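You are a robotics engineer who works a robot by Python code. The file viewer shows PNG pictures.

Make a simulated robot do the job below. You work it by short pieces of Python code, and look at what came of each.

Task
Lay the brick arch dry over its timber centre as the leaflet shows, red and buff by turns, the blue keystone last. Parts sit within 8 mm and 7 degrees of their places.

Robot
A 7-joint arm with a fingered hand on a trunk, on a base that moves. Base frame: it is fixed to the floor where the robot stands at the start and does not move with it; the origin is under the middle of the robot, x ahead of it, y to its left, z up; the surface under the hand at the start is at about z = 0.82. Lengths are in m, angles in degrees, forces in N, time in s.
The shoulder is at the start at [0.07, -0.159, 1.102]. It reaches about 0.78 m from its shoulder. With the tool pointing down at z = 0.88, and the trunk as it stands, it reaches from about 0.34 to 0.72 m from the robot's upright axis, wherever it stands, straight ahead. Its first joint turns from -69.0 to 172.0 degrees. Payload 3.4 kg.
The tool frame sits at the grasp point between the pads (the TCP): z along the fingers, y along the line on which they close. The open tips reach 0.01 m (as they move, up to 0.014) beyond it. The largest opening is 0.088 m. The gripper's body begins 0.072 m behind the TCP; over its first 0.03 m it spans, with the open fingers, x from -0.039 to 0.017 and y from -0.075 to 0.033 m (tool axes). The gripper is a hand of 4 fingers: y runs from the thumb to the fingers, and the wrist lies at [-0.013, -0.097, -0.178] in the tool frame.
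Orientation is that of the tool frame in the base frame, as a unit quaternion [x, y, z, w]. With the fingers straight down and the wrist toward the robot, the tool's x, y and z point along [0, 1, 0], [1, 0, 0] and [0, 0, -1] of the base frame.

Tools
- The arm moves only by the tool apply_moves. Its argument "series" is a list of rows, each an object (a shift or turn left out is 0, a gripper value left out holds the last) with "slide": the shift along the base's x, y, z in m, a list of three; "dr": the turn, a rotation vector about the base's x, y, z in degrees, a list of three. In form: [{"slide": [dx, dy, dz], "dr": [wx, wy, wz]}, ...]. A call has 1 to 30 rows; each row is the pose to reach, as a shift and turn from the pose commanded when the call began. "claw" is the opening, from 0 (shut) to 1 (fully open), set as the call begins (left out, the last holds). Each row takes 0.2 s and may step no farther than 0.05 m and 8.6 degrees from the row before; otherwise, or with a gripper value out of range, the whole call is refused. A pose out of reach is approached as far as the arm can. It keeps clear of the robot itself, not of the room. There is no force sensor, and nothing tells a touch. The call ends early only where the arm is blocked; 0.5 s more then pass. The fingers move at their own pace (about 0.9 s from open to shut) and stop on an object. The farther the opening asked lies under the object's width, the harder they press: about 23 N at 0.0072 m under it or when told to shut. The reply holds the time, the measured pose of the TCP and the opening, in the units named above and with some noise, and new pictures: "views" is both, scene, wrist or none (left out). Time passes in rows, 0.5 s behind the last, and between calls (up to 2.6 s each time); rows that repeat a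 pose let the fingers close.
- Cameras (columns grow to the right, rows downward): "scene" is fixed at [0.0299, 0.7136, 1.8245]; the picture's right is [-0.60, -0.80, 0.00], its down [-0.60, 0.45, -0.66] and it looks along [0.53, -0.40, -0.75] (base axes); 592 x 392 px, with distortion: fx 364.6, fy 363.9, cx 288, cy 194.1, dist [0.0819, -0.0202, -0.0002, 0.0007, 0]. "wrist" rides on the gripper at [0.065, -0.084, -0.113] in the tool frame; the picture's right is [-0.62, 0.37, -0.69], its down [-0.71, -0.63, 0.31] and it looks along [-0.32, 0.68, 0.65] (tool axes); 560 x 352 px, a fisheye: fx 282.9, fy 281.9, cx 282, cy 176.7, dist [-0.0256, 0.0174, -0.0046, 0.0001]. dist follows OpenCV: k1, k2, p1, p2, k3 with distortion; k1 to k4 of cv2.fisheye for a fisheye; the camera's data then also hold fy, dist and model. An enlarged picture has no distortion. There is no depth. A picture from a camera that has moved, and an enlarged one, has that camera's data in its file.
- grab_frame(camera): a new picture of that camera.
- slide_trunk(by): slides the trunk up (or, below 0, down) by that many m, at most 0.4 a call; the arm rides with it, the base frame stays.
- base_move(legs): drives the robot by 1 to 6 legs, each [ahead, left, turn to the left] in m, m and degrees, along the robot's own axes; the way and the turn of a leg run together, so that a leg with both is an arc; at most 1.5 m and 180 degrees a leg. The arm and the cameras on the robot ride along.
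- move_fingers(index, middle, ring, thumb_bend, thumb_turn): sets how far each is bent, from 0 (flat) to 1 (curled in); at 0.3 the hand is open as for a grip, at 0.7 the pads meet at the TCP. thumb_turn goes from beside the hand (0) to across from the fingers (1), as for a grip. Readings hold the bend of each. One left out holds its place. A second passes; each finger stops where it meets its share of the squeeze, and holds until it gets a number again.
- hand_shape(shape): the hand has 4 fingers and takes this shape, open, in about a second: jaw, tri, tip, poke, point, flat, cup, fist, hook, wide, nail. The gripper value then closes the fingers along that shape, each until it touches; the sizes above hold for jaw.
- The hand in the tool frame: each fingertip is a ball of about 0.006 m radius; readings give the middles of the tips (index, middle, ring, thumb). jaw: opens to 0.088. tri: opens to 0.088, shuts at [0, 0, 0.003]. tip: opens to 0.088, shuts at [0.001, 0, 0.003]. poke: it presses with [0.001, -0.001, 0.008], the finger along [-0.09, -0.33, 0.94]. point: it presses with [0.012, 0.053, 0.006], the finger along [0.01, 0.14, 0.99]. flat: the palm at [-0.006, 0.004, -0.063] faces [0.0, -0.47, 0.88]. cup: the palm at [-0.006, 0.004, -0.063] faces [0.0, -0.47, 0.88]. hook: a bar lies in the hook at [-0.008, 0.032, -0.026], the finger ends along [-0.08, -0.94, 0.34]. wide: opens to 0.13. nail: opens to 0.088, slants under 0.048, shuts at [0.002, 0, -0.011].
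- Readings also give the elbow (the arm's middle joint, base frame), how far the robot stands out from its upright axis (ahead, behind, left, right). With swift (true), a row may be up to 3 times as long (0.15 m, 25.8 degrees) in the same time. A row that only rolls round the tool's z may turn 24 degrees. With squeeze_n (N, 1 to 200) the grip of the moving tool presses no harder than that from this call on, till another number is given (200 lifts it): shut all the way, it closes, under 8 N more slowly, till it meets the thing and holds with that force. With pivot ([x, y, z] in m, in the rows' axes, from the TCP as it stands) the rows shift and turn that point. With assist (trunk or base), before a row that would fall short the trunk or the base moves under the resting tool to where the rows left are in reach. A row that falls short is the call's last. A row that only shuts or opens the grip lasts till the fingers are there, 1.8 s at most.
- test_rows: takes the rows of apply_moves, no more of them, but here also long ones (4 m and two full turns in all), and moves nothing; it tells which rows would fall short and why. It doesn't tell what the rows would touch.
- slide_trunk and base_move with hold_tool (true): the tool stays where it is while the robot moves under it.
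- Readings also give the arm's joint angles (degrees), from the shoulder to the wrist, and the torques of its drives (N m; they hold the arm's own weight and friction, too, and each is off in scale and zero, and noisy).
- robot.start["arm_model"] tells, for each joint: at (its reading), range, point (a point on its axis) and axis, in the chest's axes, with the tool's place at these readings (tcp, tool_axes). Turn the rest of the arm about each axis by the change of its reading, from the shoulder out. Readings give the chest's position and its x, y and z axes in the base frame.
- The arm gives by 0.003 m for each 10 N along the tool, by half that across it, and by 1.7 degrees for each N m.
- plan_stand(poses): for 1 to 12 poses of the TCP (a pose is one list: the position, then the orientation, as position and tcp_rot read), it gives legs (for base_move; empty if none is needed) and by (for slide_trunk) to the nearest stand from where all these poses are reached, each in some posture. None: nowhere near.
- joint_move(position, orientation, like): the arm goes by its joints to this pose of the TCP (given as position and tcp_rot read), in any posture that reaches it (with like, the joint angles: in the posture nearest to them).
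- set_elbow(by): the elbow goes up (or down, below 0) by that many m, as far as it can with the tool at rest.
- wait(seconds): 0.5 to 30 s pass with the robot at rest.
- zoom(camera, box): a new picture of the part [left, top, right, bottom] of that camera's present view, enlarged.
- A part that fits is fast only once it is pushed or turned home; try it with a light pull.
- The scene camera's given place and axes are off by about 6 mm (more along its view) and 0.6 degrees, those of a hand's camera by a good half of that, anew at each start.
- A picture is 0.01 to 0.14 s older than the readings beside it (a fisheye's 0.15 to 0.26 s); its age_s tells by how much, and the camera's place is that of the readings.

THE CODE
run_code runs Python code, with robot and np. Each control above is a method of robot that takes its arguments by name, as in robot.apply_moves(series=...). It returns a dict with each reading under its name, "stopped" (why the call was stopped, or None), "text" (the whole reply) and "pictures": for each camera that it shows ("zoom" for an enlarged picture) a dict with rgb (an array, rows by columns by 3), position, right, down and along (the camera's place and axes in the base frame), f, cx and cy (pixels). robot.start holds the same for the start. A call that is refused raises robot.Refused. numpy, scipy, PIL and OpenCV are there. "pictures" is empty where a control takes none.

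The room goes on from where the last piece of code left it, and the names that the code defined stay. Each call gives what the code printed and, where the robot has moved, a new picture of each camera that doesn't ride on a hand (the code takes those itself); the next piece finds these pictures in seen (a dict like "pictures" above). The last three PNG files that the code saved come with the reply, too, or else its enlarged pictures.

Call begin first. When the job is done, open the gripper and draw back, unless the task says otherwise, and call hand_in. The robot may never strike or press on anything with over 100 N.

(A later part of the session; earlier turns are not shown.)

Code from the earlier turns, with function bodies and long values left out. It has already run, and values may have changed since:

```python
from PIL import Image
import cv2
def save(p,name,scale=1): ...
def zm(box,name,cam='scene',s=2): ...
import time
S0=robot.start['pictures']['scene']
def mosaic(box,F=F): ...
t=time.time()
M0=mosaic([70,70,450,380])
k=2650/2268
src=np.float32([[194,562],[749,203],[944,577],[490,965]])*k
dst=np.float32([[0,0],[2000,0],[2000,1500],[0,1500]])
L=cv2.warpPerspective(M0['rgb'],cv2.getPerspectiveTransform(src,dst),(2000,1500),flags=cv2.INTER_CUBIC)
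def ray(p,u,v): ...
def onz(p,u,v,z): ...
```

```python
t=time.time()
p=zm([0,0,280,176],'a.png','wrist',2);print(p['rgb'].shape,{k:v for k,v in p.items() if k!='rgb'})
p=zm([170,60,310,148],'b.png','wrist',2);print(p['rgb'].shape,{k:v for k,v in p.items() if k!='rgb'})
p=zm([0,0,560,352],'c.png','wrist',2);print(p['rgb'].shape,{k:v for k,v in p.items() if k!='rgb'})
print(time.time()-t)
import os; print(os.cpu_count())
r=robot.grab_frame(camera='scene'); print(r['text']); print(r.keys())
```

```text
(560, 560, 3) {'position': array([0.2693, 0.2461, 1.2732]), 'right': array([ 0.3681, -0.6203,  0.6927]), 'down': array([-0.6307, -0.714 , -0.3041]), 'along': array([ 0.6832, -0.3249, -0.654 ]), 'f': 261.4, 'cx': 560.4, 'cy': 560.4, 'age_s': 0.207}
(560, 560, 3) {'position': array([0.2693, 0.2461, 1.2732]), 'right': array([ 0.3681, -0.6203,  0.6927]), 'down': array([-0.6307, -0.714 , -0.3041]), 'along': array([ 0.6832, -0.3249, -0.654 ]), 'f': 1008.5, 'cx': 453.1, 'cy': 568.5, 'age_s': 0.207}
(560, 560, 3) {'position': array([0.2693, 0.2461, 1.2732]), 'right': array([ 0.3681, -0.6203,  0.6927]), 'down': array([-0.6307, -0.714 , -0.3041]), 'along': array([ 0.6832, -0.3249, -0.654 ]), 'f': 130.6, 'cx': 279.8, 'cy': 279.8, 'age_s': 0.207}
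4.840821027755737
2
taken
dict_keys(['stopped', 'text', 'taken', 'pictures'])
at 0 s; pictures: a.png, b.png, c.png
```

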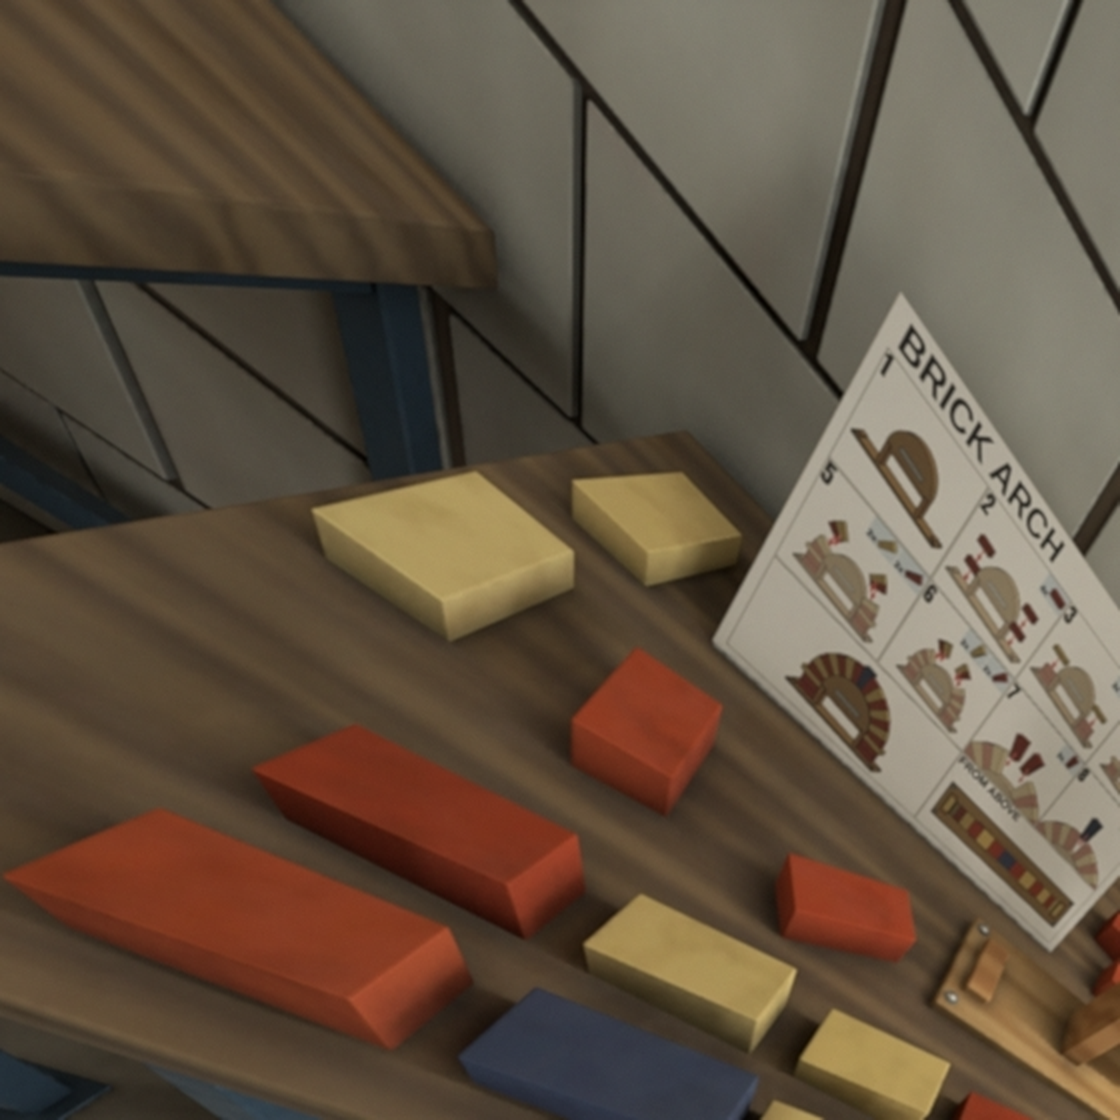

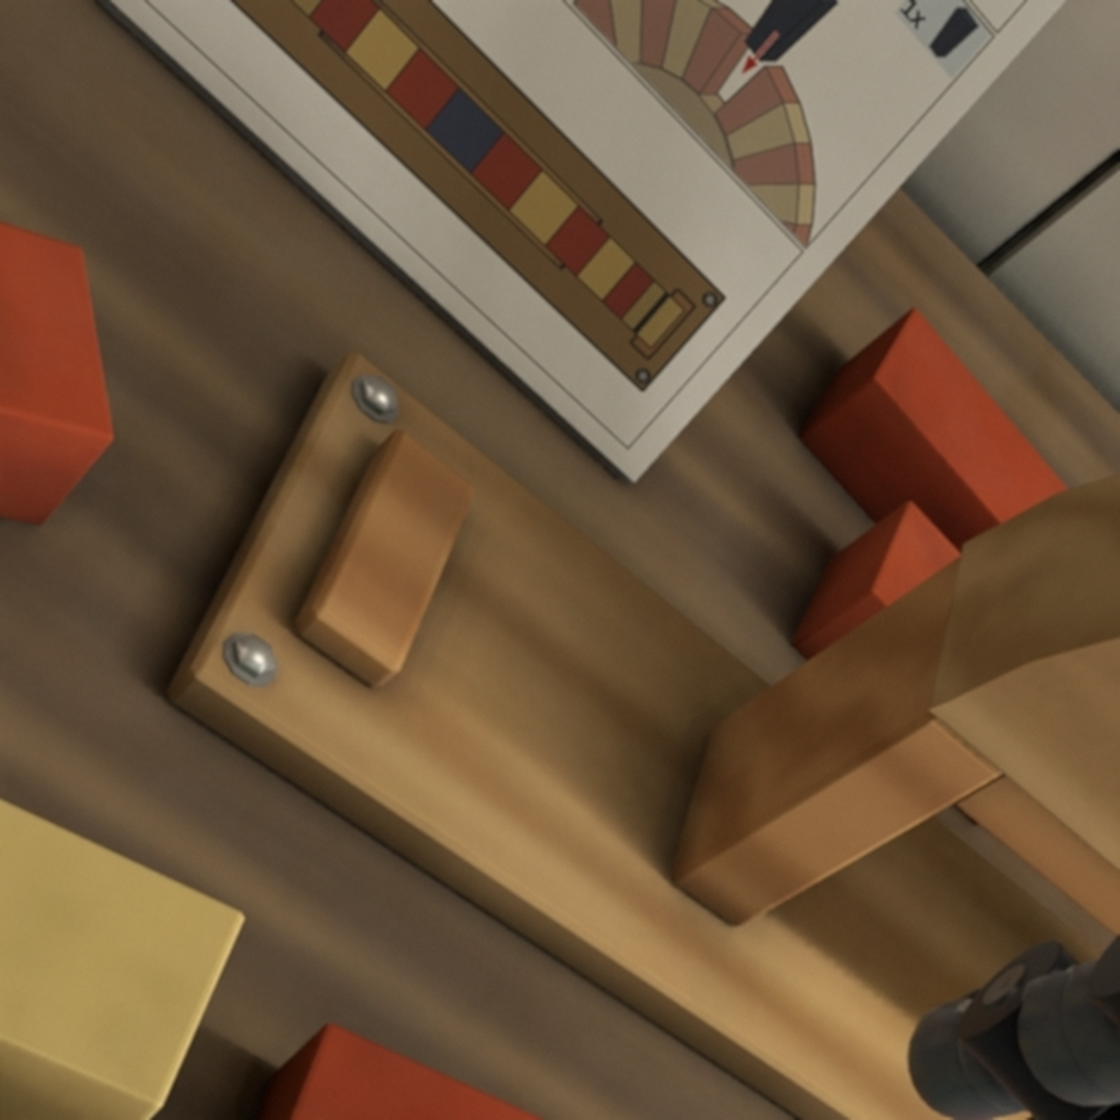

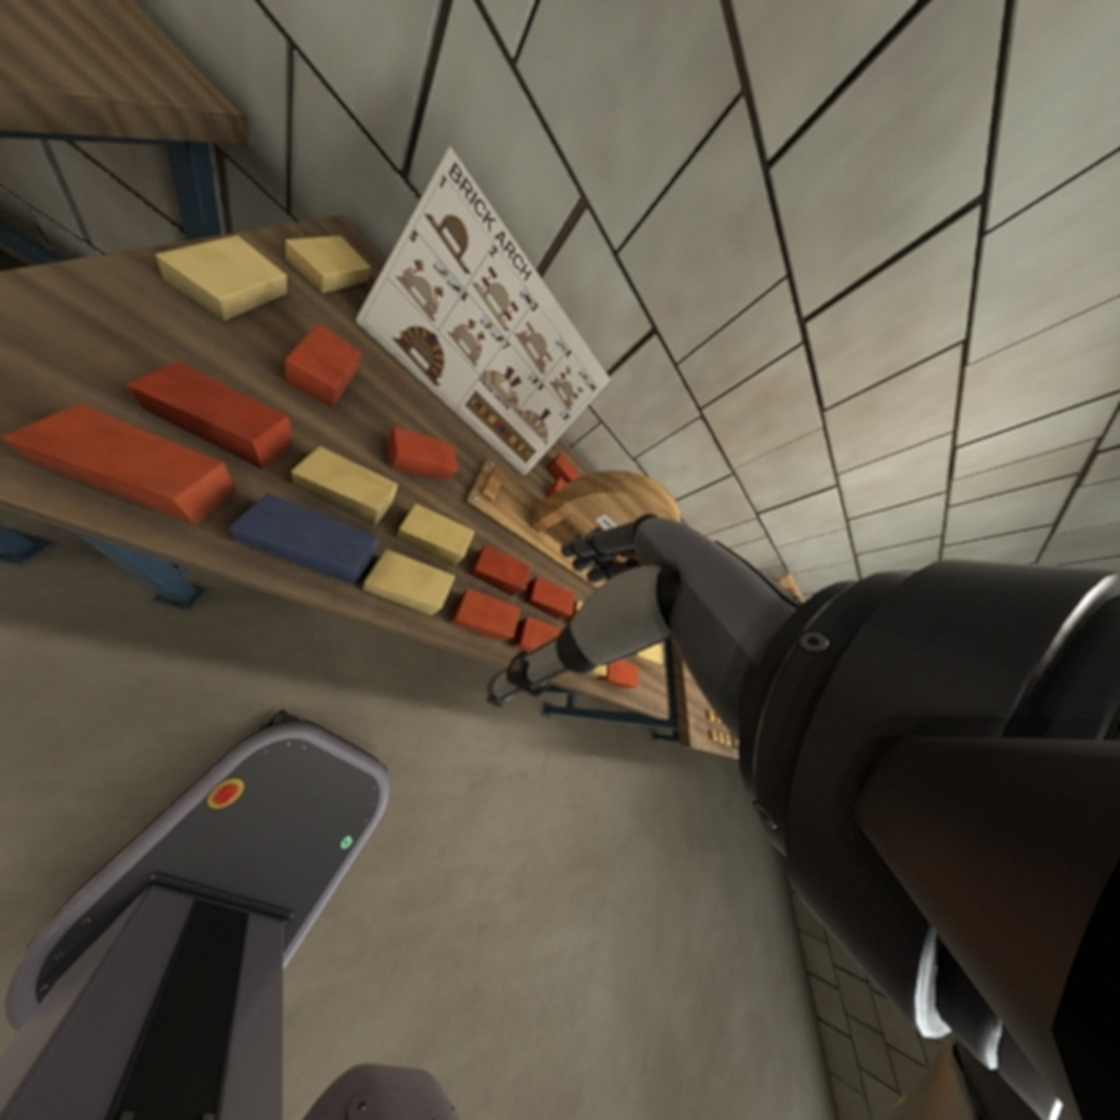

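```python
lib=r'''
import numpy as np, cv2, pickle, time
from PIL import Image, ImageDraw
from scipy.spatial.transform import Rotation as Rot
from scipy.optimize import least_squares
from scipy.ndimage import map_coordinates, gaussian_filter1d
from scipy.spatial import ConvexHull
np.set_printoptions(precision=4,suppress=True,linewidth=170)
def Rx(a): return Rot.from_euler('x',a,degrees=True).as_matrix()
def Ry(a): return Rot.from_euler('y',a,degrees=True).as_matrix()
def Rz(a): return Rot.from_euler('z',a,degrees=True).as_matrix()
def RV(v): return Rot.from_rotvec(np.asarray(v,float),degrees=True).as_matrix()
def rv(R): return Rot.from_matrix(R).as_rotvec(degrees=True)
def HT(R=None,p=None):
    T=np.eye(4)
    if R is not None: T[:3,:3]=R
    if p is not None: T[:3,3]=p
    return T
def inv(T): return HT(T[:3,:3].T,-T[:3,:3].T@T[:3,3])
def ap(T,P): return np.asarray(P)@T[:3,:3].T+T[:3,3]
def D6(x): return HT(RV(x[3:6]),x[:3])
def camT(p):
    R=np.array([p['right'],p['down'],p['along']]).T
    U,_,V=np.linalg.svd(R); return HT(U@V,p['position'])
def proj(T,K,P):
    Q=(np.asarray(P)-T[:3,3])@T[:3,:3]
    return np.stack([K[1]+K[0]*Q[...,0]/Q[...,2],K[2]+K[0]*Q[...,1]/Q[...,2]],-1),Q[...,2]
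def prism(poly,w):
    # polygon in (y,z), counter-clockwise, extruded along x
    poly=np.asarray(poly,float); n=len(poly)
    return np.vstack([np.c_[np.full(n,-w/2),poly],np.c_[np.full(n,w/2),poly]])
_top={}
def topo(n):
    if n not in _top:
        faces=[list(range(n))[::-1],list(range(n,2*n))]+[[i,(i+1)%n,n+(i+1)%n,n+i] for i in range(n)]
        E={}
        for fi,f in enumerate(faces):
            for a,b in zip(f,f[1:]+f[:1]): E.setdefault((min(a,b),max(a,b)),[]).append(fi)
        _top[n]=(faces,E)
    return _top[n]
def planes(V):
    faces,E=topo(len(V)//2); c=V.mean(0); N=[];D=[]
    for f in faces:
        P=V[f]; m=P.mean(0); n=np.cross(P-m,np.roll(P,-1,0)-m).sum(0); n/=np.linalg.norm(n)
        if n@(m-c)<0: n=-n
        N.append(n); D.append(n@m)
    return np.array(N),np.array(D)
def box(w,l,h,y0=0,z0=0): return prism([[y0-l/2,z0-h/2],[y0+l/2,z0-h/2],[y0+l/2,z0+h/2],[y0-l/2,z0+h/2]],w)
def wedge(w,l,t0,ha=6.):
    t1=t0+2*l*np.tan(np.radians(ha))
    return prism([[-l/2,-t0/2],[l/2,-t1/2],[l/2,t1/2],[-l/2,t0/2]],w)
def occluded(o,P,pl,eps=0.0006):
    N,D=pl; d=P-o
    den=d@N.T; num=(D-eps-N@o)[None,:]
    with np.errstate(divide='ignore',invalid='ignore'): t=num/den
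    tin=np.where(den<0,t,-np.inf).max(1); tout=np.where(den>0,t,np.inf).min(1)
    return (tin<tout)&(tin<1)&(tout>0)
def samples(name,bodies,T,K,shape,step=8,pls=None,margin=4,minang=20,extra=None):
    V=bodies[name]; faces,E=topo(len(V)//2)
    if pls is None: pls={k:planes(v) for k,v in bodies.items()}
    N,D=pls[name]; o=T[:3,3]; fr=(N@o-D)>0
    uv,z=proj(T,K,V)
    if (z<0.02).any(): return np.zeros((0,4))
    out=[]
    for (a,b),fs in E.items():
        if not fr[fs].any(): continue
        sil=not fr[fs].all()
        if not sil and N[fs[0]]@N[fs[1]]>np.cos(np.radians(minang)): continue
        n=int(min(np.linalg.norm(uv[a]-uv[b])/step,30))
        if n<1: continue
        for s in (np.arange(n)+0.5)/n*0.86+0.07: out.append((a,b,s,sil))
    if not out: return np.zeros((0,4))
    S=np.array(out,float); P=spts(V,S); u,_=proj(T,K,P)
    ok=(u[:,0]>margin)&(u[:,1]>margin)&(u[:,0]<shape[1]-margin)&(u[:,1]<shape[0]-margin)
    for k,pl in pls.items():
        if k!=name and ok.any(): ok&=~occluded(o,P,pl)
    if extra is not None and ok.any(): ok&=~extra(o,P)
    return S[ok]
def spts(V,S): return V[S[:,0].astype(int)]*(1-S[:,2:3])+V[S[:,1].astype(int)]*S[:,2:3]
def prep(rgb):
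    return np.log(cv2.GaussianBlur(rgb.astype(np.float32),(0,0),0.7)+12)
def search(img,T,K,V,S,rad,thr=0.015):
    P=spts(V,S); u,z=proj(T,K,P)
    d=V[S[:,1].astype(int)]-V[S[:,0].astype(int)]
    u2,_=proj(T,K,P+d*1e-3); t=u2-u; t/=np.linalg.norm(t,axis=1,keepdims=True); n=np.c_[-t[:,1],t[:,0]]
    r=np.arange(-rad-2,rad+2.01,0.5); q=np.arange(-3,3.1,1.5)
    X=u[:,None,None,:]+n[:,None,None,:]*r[None,:,None,None]+t[:,None,None,:]*q[None,None,:,None]
    X=X.reshape(len(u),-1,2).astype(np.float32)
    pr=cv2.remap(img,X[...,0],X[...,1],cv2.INTER_LINEAR,borderMode=cv2.BORDER_REPLICATE).reshape(len(u),len(r),len(q),3).mean(2)
    g=gaussian_filter1d(pr,1.5,axis=1,order=1)*2
    gm=g.mean(2,keepdims=True); g=np.sqrt((gm[...,0]**2)+3*((g-gm)**2).mean(2))
    w=np.exp(-0.5*(r/(0.8*rad))**2); w[:3]=0; w[-3:]=0
    pk=(g>=np.roll(g,1,1))&(g>=np.roll(g,-1,1))
    i=np.clip((g*w*pk).argmax(1),1,len(r)-2); ar=np.arange(len(u))
    a,b,c=g[ar,i-1],g[ar,i],g[ar,i+1]
    off=r[i]+0.5*np.clip(0.5*(a-c)/np.minimum(a-2*b+c,-1e-9),-1,1)
    ok=(b>thr)&(abs(off)<=rad)
    return ok,u+n*off[:,None],n,b
def draw(rgb,T,K,bodies,names=None,scale=1,col=(0,255,255),hid=True):
    im=cv2.resize(rgb,None,fx=scale,fy=scale,interpolation=cv2.INTER_CUBIC) if scale!=1 else rgb.copy()
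    im=np.ascontiguousarray(im); pls={k:planes(v) for k,v in bodies.items()}
    for k in (names or bodies):
        S=samples(k,bodies,T,K,rgb.shape,step=5,pls=pls if hid else {k:pls[k]})
        if len(S):
            u,_=proj(T,K,spts(bodies[k],S))
            for x in (u+0.5)*scale-0.5: cv2.circle(im,(int(x[0]*16),int(x[1]*16)),14,col,-1,cv2.LINE_AA,4)
    return im
def KK(p): return np.array([p['f'],p['cx'],p['cy']])
'''
open('lib.py','w').write(lib); exec(lib)
tops=dict(
N1=[(1089,1182),(1177,1238),(1069,1401),(982,1348)],N2=[(1241,971),(1324,1018),(1211,1200),(1127,1151)],N3=[(1339,840),(1418,882),(1332,1018),(1254,972)],
N4=[(1442,700),(1517,738),(1440,860),(1363,820)],N5=[(1534,578),(1605,609),(1534,720),(1460,686)],N6=[(1610,465),None,(1620,598),(1547,566)],N7=[(1685,367),(1752,394),None,(1627,461)],
F1=[(950,1091),(1029,1143),(921,1300),(839,1248)],F2=[(1088,920),(1165,965),(1068,1105),(989,1061)],F3=[(1209,771),(1283,810),(1196,937),(1121,897)],
F4=[(1315,638),(1387,674),(1310,787),(1236,753)],F5=[(1411,521),(1479,553),(1409,657),(1338,624)],F6=[(1495,416),(1561,444),(1495,540),(1430,512)],
F7=[(1573,323),(1636,348),(1576,437),(1511,410)],F8=[(1641,237),(1703,259),(1648,343),(1585,317)],
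P1=[(917,775),(1003,779),(987,910),(896,907)],P2=[(818,1013),(772,1093),(618,1025),(671,952)],P3=[(1055,380),None,(1017,479),(965,449)],P4=[(946,350),(993,382),(893,447),None],
I1=[(407,1006),(331,1070),(205,957),(283,896)],I2=[(626,1190),(561,1270),(391,1158),(464,1081)])
TH=18.7
WT=HT(Rz(TH)) # table frame -> world
TW=inv(WT)
for n,c in tops.items():
    if n[0] in 'NF': zs=[.853,.853,.874,.874]
    elif n[0]=='P': zs=[.862]*4
    else: zs=[.848]*4
    P=[None if q is None else ap(TW,onz(M0,q[0]*k,q[1]*k,z)) for q,z in zip(c,zs)]
    d=[np.nan if P[i] is None or P[(i+1)%4] is None else np.linalg.norm(P[i]-P[(i+1)%4]) for i in range(4)]
    cen=(P[0]+P[2])/2 if P[2] is not None else (P[1]+P[3])/2
    ax=(P[3]-P[0]) if P[3] is not None else P[2]-P[1]
    print(n,cen,np.array(d),round(np.degrees(np.arctan2(-ax[0],ax[1])),1))
    tops[n]=(c,cen,np.degrees(np.arctan2(-ax[0],ax[1])))
```

```text
N1 [0.4897 0.3453 0.8635] [0.0574 0.1115 0.0517 0.1149] 5.8
N2 [0.4889 0.1998 0.8635] [0.0569 0.1435 0.0529 0.1455] 5.4
N3 [0.4887 0.0752 0.8635] [0.0562 0.1271 0.0528 0.1267] 5.1
N4 [ 0.4882 -0.061   0.8635] [0.0561 0.1324 0.0537 0.1338] 4.3
N5 [ 0.4874 -0.1965  0.8635] [0.0543 0.1389 0.0532 0.1394] 3.3
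N6 [ 0.4884 -0.3324  0.8635] [   nan    nan 0.0549 0.1457] 4.7
N7 [ 0.4853 -0.4668  0.8635] [0.0561    nan    nan 0.1527] 4.5
F1 [0.5843 0.3454 0.8635] [0.0559 0.1129 0.0528 0.1161] 7.4
F2 [0.5844 0.2095 0.8635] [0.0562 0.1192 0.0525 0.1226] 7.0
F3 [0.5841 0.0741 0.8635] [0.0559 0.1258 0.0526 0.1277] 6.7
F4 [ 0.5844 -0.0629  0.8635] [0.0569 0.1298 0.0531 0.1341] 6.6
F5 [ 0.5838 -0.1985  0.8635] [0.056  0.1364 0.0541 0.1387] 5.7
F6 [ 0.5848 -0.334   0.8635] [0.0559 0.1437 0.0514 0.1453] 6.1
F7 [ 0.583  -0.469   0.8635] [0.0552 0.1497 0.0537 0.1502] 5.0
F8 [ 0.5831 -0.6048  0.8635] [0.0557 0.1574 0.0546 0.1549] 5.0
P1 [0.7189 0.1558 0.862 ] [0.0556 0.0999 0.0555 0.1009] 30.7
P2 [0.754  0.3327 0.862 ] [0.0553 0.1039 0.0544 0.1009] -79.9
P3 [ 0.8974 -0.1858  0.862 ] [   nan    nan 0.0518 0.1034] -5.8
P4 [ 0.9926 -0.164   0.862 ] [0.0548 0.1041    nan    nan] -10.0
I1 [0.983 0.448 0.848] [0.0538 0.123  0.0558 0.1235] -94.7
I2 [0.7921 0.4666 0.848 ] [0.0529 0.1251 0.0562 0.1238] -88.2
at 0 s; pictures: none, as the robot has not moved
```

```python
init={}
for n,(c,_,_) in tops.items():
    if n[0] in 'NF': zs=[.874,.874,.853,.853]
    elif n[0]=='P': zs=[.862]*4
    else: zs=[.848]*4
    P=[None if q is None else ap(TW,onz(M0,q[0]*k,q[1]*k,z)) for q,z in zip(c,zs)]
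    d=[np.nan if P[i] is None or P[(i+1)%4] is None else np.linalg.norm(P[i]-P[(i+1)%4]) for i in range(4)]
    cen=(P[0]+P[2])/2 if P[2] is not None else (P[1]+P[3])/2
    ax=(P[3]-P[0]) if P[3] is not None else P[2]-P[1]
    yaw=np.degrees(np.arctan2(-ax[0],ax[1]))
    print(n,cen,np.array(d),round(yaw,1))
    init[n]=[cen[0],cen[1],yaw+(180 if n[0] in 'NF' else 0)]
Image.fromarray(M0['rgb'][950:1700,950:1750]).resize((1600,1500),Image.LANCZOS).save('a.png')
Image.fromarray(M0['rgb'][80:950,1000:1800]).resize((1600,1740),Image.LANCZOS).save('b.png')
```

```text
N1 [0.4891 0.3464 0.8635] [0.0562 0.0977 0.0528 0.1006] 0.1
N2 [0.4882 0.2012 0.8635] [0.0557 0.1231 0.054  0.1248] 1.0
N3 [0.4881 0.0764 0.8635] [0.055  0.1015 0.054  0.1008] -0.1
N4 [ 0.4875 -0.0597  0.8635] [0.0549 0.101  0.0549 0.1022] -0.8
N5 [ 0.4868 -0.1953  0.8635] [0.0531 0.1016 0.0544 0.1021] -1.8
N6 [ 0.4877 -0.331   0.8635] [   nan    nan 0.0561 0.1023] 0.3
N7 [ 0.4859 -0.4655  0.8635] [0.0549    nan    nan 0.1034] 0.4
F1 [0.5836 0.3466 0.8635] [0.0547 0.0987 0.054  0.1015] -0.4
F2 [0.5838 0.2107 0.8635] [0.055  0.0992 0.0537 0.1022] -0.4
F3 [0.5834 0.0753 0.8635] [0.0547 0.0999 0.0537 0.1015] -0.4
F4 [ 0.5837 -0.0617  0.8635] [0.0557 0.098  0.0543 0.1019] -0.1
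F5 [ 0.5831 -0.1973  0.8635] [0.0548 0.0988 0.0553 0.1009] -1.1
F6 [ 0.5842 -0.3327  0.8635] [0.0547 0.1003 0.0525 0.1015] -0.1
F7 [ 0.5823 -0.4676  0.8635] [0.054  0.1004 0.0548 0.1009] -1.5
F8 [ 0.5825 -0.6034  0.8635] [0.0545 0.1022 0.0559 0.0995] -1.2
P1 [0.7189 0.1558 0.862 ] [0.0556 0.0999 0.0555 0.1009] 30.7
P2 [0.754  0.3327 0.862 ] [0.0553 0.1039 0.0544 0.1009] -79.9
P3 [ 0.8974 -0.1858  0.862 ] [   nan    nan 0.0518 0.1034] -5.8
P4 [ 0.9926 -0.164   0.862 ] [0.0548 0.1041    nan    nan] -10.0
I1 [0.983 0.448 0.848] [0.0538 0.123  0.0558 0.1235] -94.7
I2 [0.7921 0.4666 0.848 ] [0.0529 0.1251 0.0562 0.1238] -88.2
at 0 s; pictures: a.png, b.png
```

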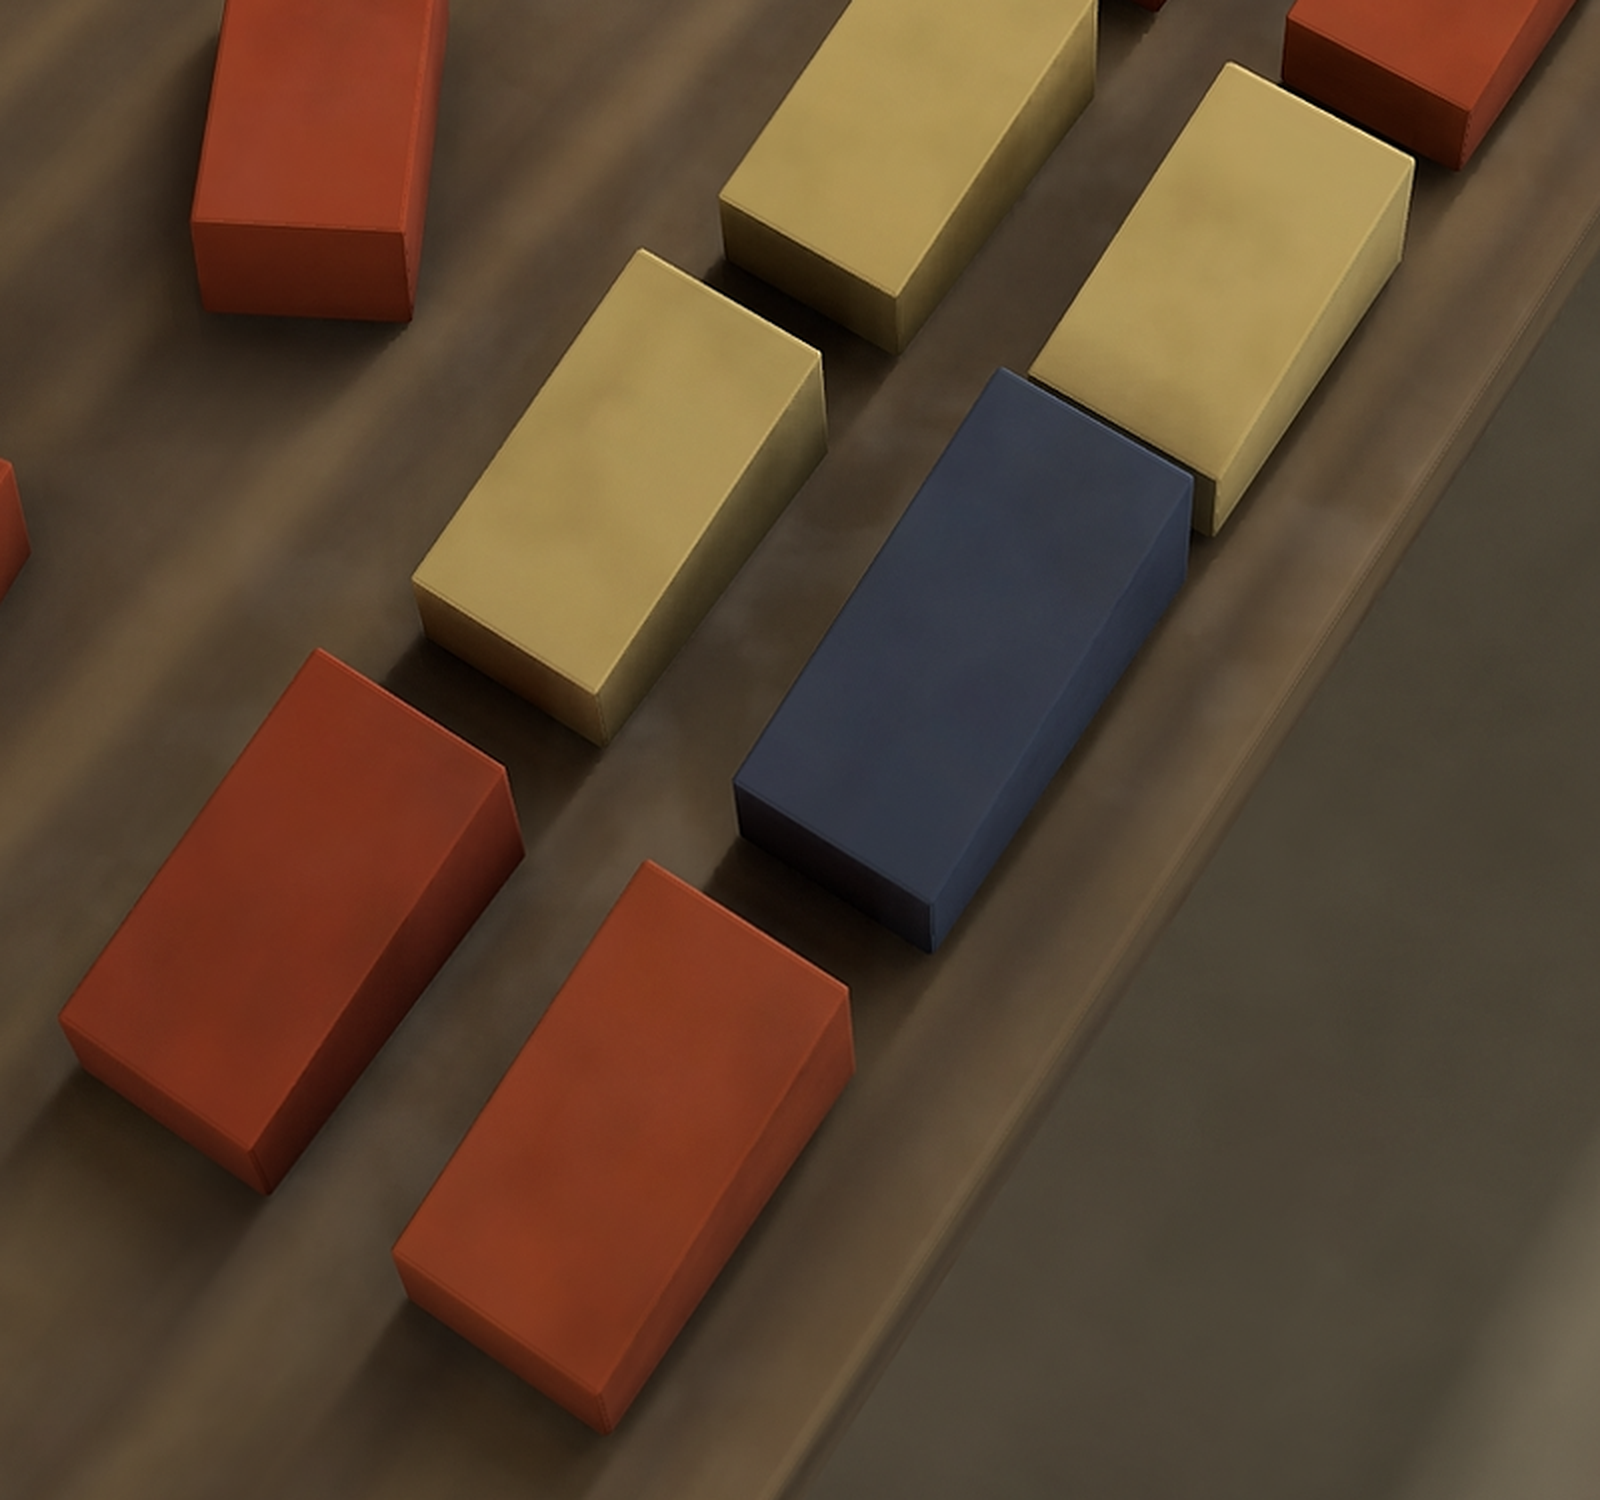

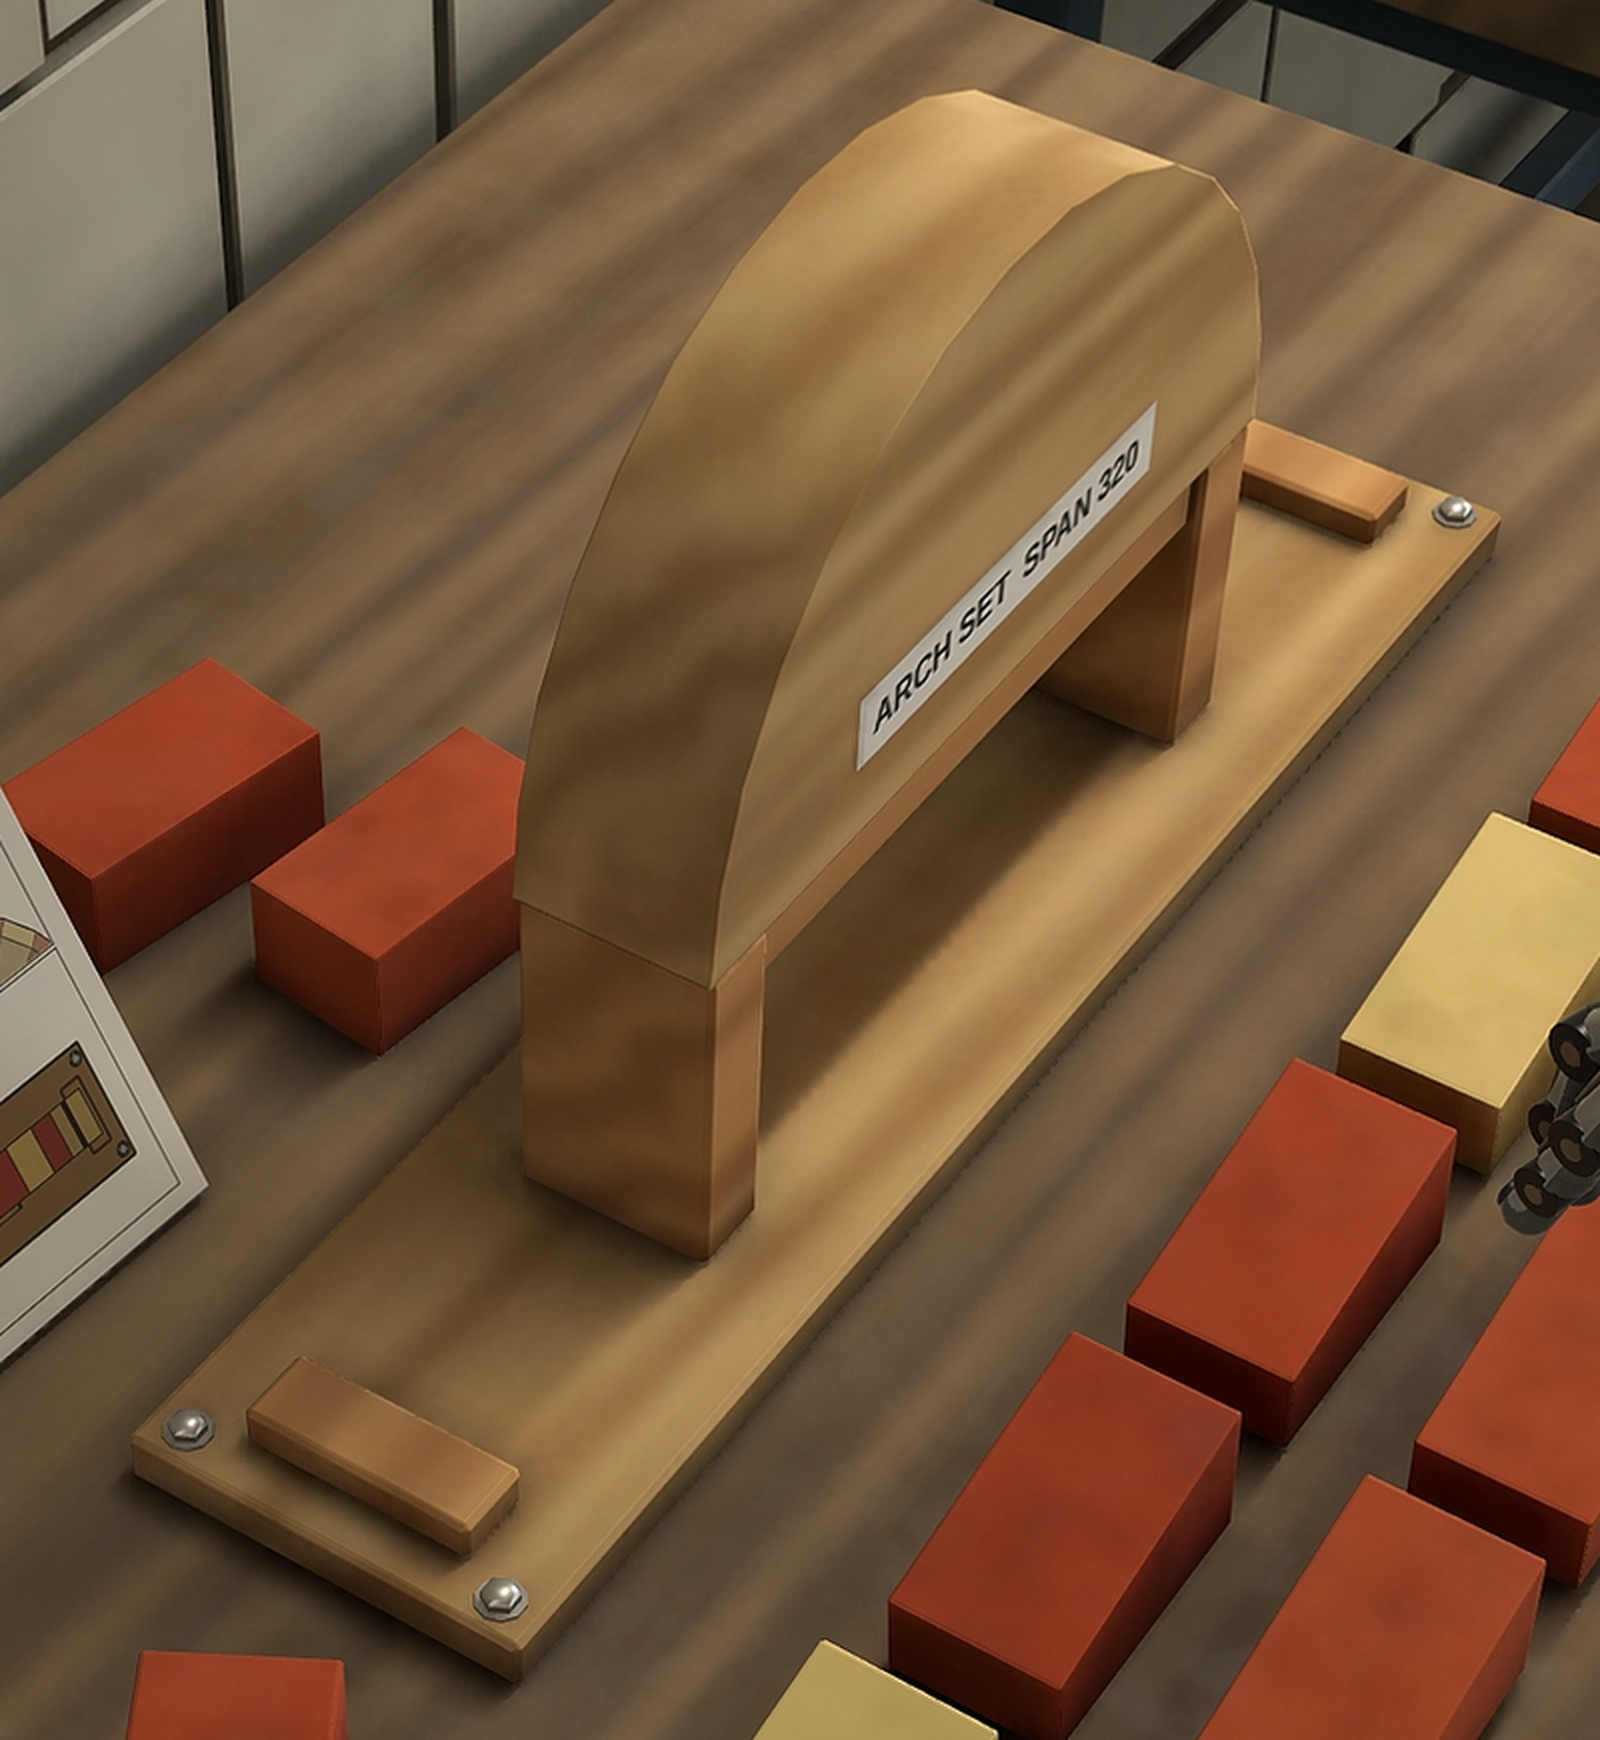

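```python
lib2=r'''
AM=robot.start['arm_model']
Q0=np.array(AM['at']); AXP=np.array(AM['point']); AXD=np.array(AM['axis']); AXD/=np.linalg.norm(AXD,axis=1,keepdims=True)
RNG=np.array(AM['range'])
_U,_,_V=np.linalg.svd(np.array(AM['tool_axes']).T); TOOL0=HT(_U@_V,AM['tcp'])
_KX=[np.array([[0,-a[2],a[1]],[a[2],0,-a[0]],[-a[1],a[0],0]]) for a in AXD]; _KX2=[K@K for K in _KX]
def fk_all(q):
    T=np.eye(4); Ts=[]
    d=np.radians(np.asarray(q)-Q0); s=np.sin(d); c=1-np.cos(d)
    for i in range(7):
        R=np.eye(3)+s[i]*_KX[i]+c[i]*_KX2[i]
        T=T@HT(R,AXP[i]-R@AXP[i]); Ts.append(T)
    return Ts
def fk(q): return fk_all(q)[-1]@TOOL0
LOG=[]
def tcp(r): return TW@HT(Rot.from_quat(r['tcp_rot']).as_matrix(),r['position'])
def chest(r):
    U,_,V=np.linalg.svd(np.array(r['chest axes']).T); return TW@HT(U@V,r['chest position'])
def rec(r):
    global last
    last=r; LOG.append({k:v for k,v in r.items() if k not in('pictures','text')})
    if r['stopped']: print('STOPPED:',r['stopped'])
    return r
def meanT(Ts): return HT(Rot.from_matrix([T[:3,:3] for T in Ts]).mean().as_matrix(),np.mean([T[:3,3] for T in Ts],0))
def now(n=1): return meanT([tcp(rec(robot.wait(seconds=0.5))) for i in range(n)])
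'''
open('lib2.py','w').write(lib2); exec(lib2)
t=time.time()
for i in range(8):
    r=rec(robot.wait(seconds=0.5)); print(r['time'],r['position'],r['tcp_rot'],r['robot x, y, heading'],r['chest position'],r['joint angles'],r['joint torques'])
print(time.time()-t)
print(r['text'])
print(inv(tcp(r))@chest(r)@fk(r['joint angles']))
print('joint pts in tool frame',ap(inv(TOOL0),AXP[4:]), AXD[4:]@TOOL0[:3,:3])
```

```text
0.5 [0.3533, 0.1802, 1.1613] [0.708, 0.706, -0.001, 0.0] [-0.0006, 0.0006, 0.1] [0.0002, -0.0006, 1.1026] [133.7, -1.8, 97.7, 90.0, 96.8, 97.5, -87.3] [7.54, 4.13, 3.8, -3.57, -0.38, 0.03, -0.06]
1.0 [0.3533, 0.1802, 1.1613] [0.708, 0.706, -0.001, 0.0] [-0.0006, 0.0006, 0.1] [0.0002, -0.0006, 1.1026] [133.7, -1.8, 97.7, 90.0, 96.8, 97.5, -87.3] [7.39, 4.27, 3.78, -3.51, -0.41, 0.01, -0.09]
1.5 [0.3533, 0.1802, 1.1612] [0.708, 0.706, -0.001, 0.0] [-0.0006, 0.0006, 0.1] [0.0002, -0.0006, 1.1026] [133.7, -1.8, 97.7, 90.0, 96.8, 97.5, -87.3] [7.4, 4.36, 3.79, -3.47, -0.36, 0.04, -0.08]
2.0 [0.3533, 0.1802, 1.1613] [0.708, 0.706, -0.001, 0.0] [-0.0006, 0.0006, 0.1] [0.0002, -0.0006, 1.1026] [133.7, -1.8, 97.7, 90.0, 96.8, 97.5, -87.3] [7.32, 4.35, 3.96, -3.43, -0.36, 0.0, -0.08]
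2.5 [0.3533, 0.1802, 1.1613] [0.708, 0.706, -0.001, 0.0] [-0.0006, 0.0006, 0.1] [0.0002, -0.0006, 1.1026] [133.7, -1.8, 97.8, 90.0, 96.8, 97.5, -87.3] [7.35, 4.23, 3.84, -3.48, -0.39, 0.0, -0.02]
3.1 [0.3533, 0.1802, 1.1613] [0.708, 0.706, -0.001, 0.0] [-0.0006, 0.0006, 0.1] [0.0002, -0.0006, 1.1026] [133.7, -1.8, 97.7, 90.0, 96.8, 97.5, -87.3] [7.32, 4.31, 3.73, -3.57, -0.34, 0.01, -0.04]
3.6 [0.3533, 0.1802, 1.1613] [0.708, 0.706, -0.001, 0.0] [-0.0006, 0.0006, 0.1] [0.0002, -0.0006, 1.1026] [133.7, -1.8, 97.8, 90.0, 96.8, 97.5, -87.3] [7.15, 4.68, 3.8, -3.51, -0.33, 0.01, -0.03]
4.1 [0.3533, 0.1802, 1.1613] [0.708, 0.706, -0.001, 0.0] [-0.0006, 0.0006, 0.1] [0.0002, -0.0006, 1.1026] [133.7, -1.8, 97.7, 90.0, 96.8, 97.5, -87.3] [7.47, 4.25, 3.6, -3.43, -0.37, 0.0, -0.07]
1.9797096252441406
time: 4.1
position: [0.3533, 0.1802, 1.1613]
tcp_rot: [0.708, 0.706, -0.001, 0.0]
finger_gap: 0.0875
shape: jaw
bend: [0.3, 0.3, 0.3, 0.3, 0.97]
fingertips: [[0.0049, 0.0492, 0.0016], [-0.0091, 0.0505, 0.0034], [-0.0225, 0.0504, 0.0002], [-0.0004, -0.0497, 0.0014]]
joint angles: [133.7, -1.8, 97.7, 90.0, 96.8, 97.5, -87.3]
joint torques: [7.47, 4.25, 3.6, -3.43, -0.37, 0.0, -0.07]
elbow: [0.2702, -0.1253, 1.2946]
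trunk travel left (down, up): [-0.725, 0.115]
robot x, y, heading: [-0.0006, 0.0006, 0.1]
stands out: [0.417, 0.225, 0.266, 0.226]
chest position: [0.0002, -0.0006, 1.1026]
chest axes: [[1.0, 0.0, -0.0004], [0.0, 1.0, 0.0002], [0.0004, -0.0002, 1.0]]
[[ 1.      0.0021  0.0005  0.0005]
 [-0.0021  1.      0.0006 -0.0009]
 [-0.0005 -0.0006  1.     -0.0007]
 [ 0.      0.      0.      1.    ]]
joint pts in tool frame [[-0.2094 -0.0738 -0.1627]
 [-0.0126 -0.0969 -0.1778]
 [-0.0125 -0.0638 -0.1339]] [[ 0.9903 -0.1164 -0.0758]
 [-0.0477 -0.7977  0.6012]
 [-0.      0.6018  0.7986]]
at 4 s; pictures: scene
```

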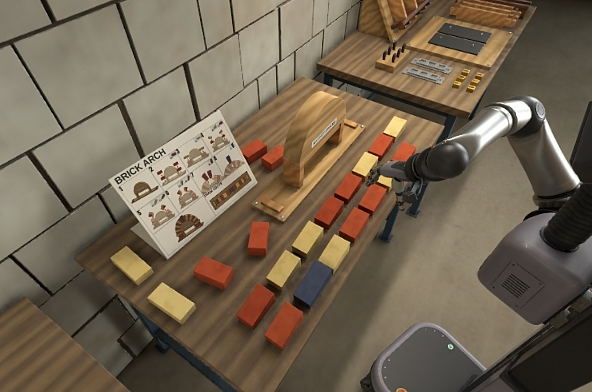

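```python
lib3=r'''
R0=np.array([[0,1,0],[1,0,0],[0,0,-1.]]).T
def pose(u,v,z,yaw=0,tilt=0,pitch=0):
    # tilt>0: wrist leans to tool -x side (right at yaw 0); pitch>0: wrist leans to the fingers' side
    return HT(Rz(yaw)@Rx(tilt)@Ry(pitch)@R0,[u,v,z])
def interp(A,B,sm,sd):
    d=B[:3,3]-A[:3,3]; w=rv(B[:3,:3]@A[:3,:3].T)
    n=max(1,int(np.ceil(max(np.linalg.norm(d)/sm,np.linalg.norm(w)/sd)-1e-9)))
    return [HT(RV(w*s)@A[:3,:3],A[:3,3]+d*s) for s in np.arange(1,n+1)/n]
def torows(A,Ts):
    return [dict(slide=[float(x) for x in WT[:3,:3]@(T[:3,3]-A[:3,3])],dr=[float(x) for x in WT[:3,:3]@rv(T[:3,:3]@A[:3,:3].T)]) for T in Ts]
def path(A,way,sm,sd):
    Ts=[];c=A
    for B in way: Ts+=interp(c,B,sm,sd); c=B
    return Ts
class Stop(Exception): pass
def go(way,sm=0.03,sd=6,quiet=False,hold=1,**kw):
    if not isinstance(way,list): way=[way]
    A=tcp(last); Ts=path(A,way,sm,sd); Ts+=[Ts[-1]]*hold
    while Ts:
        ch,Ts=Ts[:30],Ts[30:]
        r=rec(robot.apply_moves(series=torows(A,ch),**kw)); A=ch[-1]
        if r['stopped']: print(r['text']); raise Stop(r['stopped'])
    T=tcp(last); e=T[:3,3]-way[-1][:3,3]; ea=rv(T[:3,:3]@way[-1][:3,:3].T)
    if not quiet or np.linalg.norm(e)>0.004: print('at',T[:3,3],'err mm',(e*1e3).round(1),'deg',ea.round(1),'q',last['joint angles'],'gap',last['finger_gap'])
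    if np.linalg.norm(e)>0.015: print(last['text']); raise Stop('short')
    return T
def test(way,sm=0.1,sd=20):
    if not isinstance(way,list): way=[way]
    A=tcp(last); return robot.test_rows(series=torows(A,path(A,way,sm,sd)))
def compose(tiles,F,lim=2.0):
    ext=[]
    for p in tiles:
        h,w=p['rgb'].shape[:2]
        ext+= [[(0-p['cx'])/p['f'],(0-p['cy'])/p['f']],[(w-p['cx'])/p['f'],(h-p['cy'])/p['f']]]
    ext=np.clip(np.array(ext),-lim,lim); mn=ext.min(0); mx=ext.max(0)
    W,H=[int(x) for x in (mx-mn)*F]; cx,cy=-mn*F
    acc=np.zeros((H,W,3),np.float32); wt=np.zeros((H,W),np.float32)
    for p in tiles:
        s=F/p['f']; M=np.array([[s,0,cx-s*p['cx']],[0,s,cy-s*p['cy']]])
        h,w=p['rgb'].shape[:2]
        ww=(np.minimum.outer(np.minimum(np.arange(h),h-1-np.arange(h)),np.minimum(np.arange(w),w-1-np.arange(w)))/s**4).astype(np.float32)
        a=cv2.warpAffine(p['rgb'].astype(np.float32),M,(W,H),flags=cv2.INTER_CUBIC,borderMode=cv2.BORDER_REPLICATE); b_=cv2.warpAffine(ww,M,(W,H))
        acc+=a*b_[...,None]; wt+=b_
    out=dict(tiles[0]); out.update(rgb=np.clip(acc/np.maximum(wt,1e-6)[...,None],0,255).astype(np.uint8),f=F,cx=cx,cy=cy)
    return out
def wview(boxes=([60,10,290,185],[250,10,480,185],[60,150,290,340]),F=520):
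    tiles=[robot.zoom(camera='wrist',box=list(b))['pictures']['zoom'] for b in boxes]
    p=compose(tiles,F,1.5); p['kind']='wrist'; p['r']=LOG[-1]; p['tiles']=[(t['f'],t['cx'],t['cy'],t['rgb'].shape) for t in tiles]
    return p
'''
open('lib3.py','w').write(lib3); exec(lib3)
CAL=[wview()]
print(CAL[0]['tiles'],CAL[0]['rgb'].shape)
print(inv(tcp(last))@TW@camT(CAL[0]))
Tn=pose(0.46,0.05,1.08,0)
print(test(Tn)['text'])
go(Tn); CAL.append(wview()); print(inv(tcp(last))@TW@camT(CAL[-1]))
save(CAL[-1],'a.png')
```

```text
[(443.3, 545.3, 476.8, (560, 560, 3)), (487.3, 63.4, 480.7, (560, 560, 3)), (447.2, 545.4, 105.9, (560, 560, 3))] (1087, 1169, 3)
[[-0.6202 -0.7153 -0.3221  0.0655]
 [ 0.3688 -0.6282  0.685  -0.0843]
 [-0.6924  0.306   0.6534 -0.1119]
 [ 0.      0.      0.      1.    ]]
every row is in reach
fingertips at the last pose, as now bent (base frame): [[0.464, 0.216, 1.079], [0.469, 0.203, 1.078], [0.474, 0.19, 1.081], [0.371, 0.18, 1.08]]
at [0.4582 0.053  1.0797] err mm [-1.8  3.  -0.3] deg [0.  0.2 0.1] q [120.8, 1.7, 90.3, 92.9, 85.1, 79.2, -103.9] gap 0.0877
[[-0.6218 -0.7132 -0.3235  0.0665]
 [ 0.3665 -0.63    0.6846 -0.084 ]
 [-0.6921  0.3071  0.6532 -0.1112]
 [ 0.      0.      0.      1.    ]]
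at 5 s; pictures: scene, a.png
```

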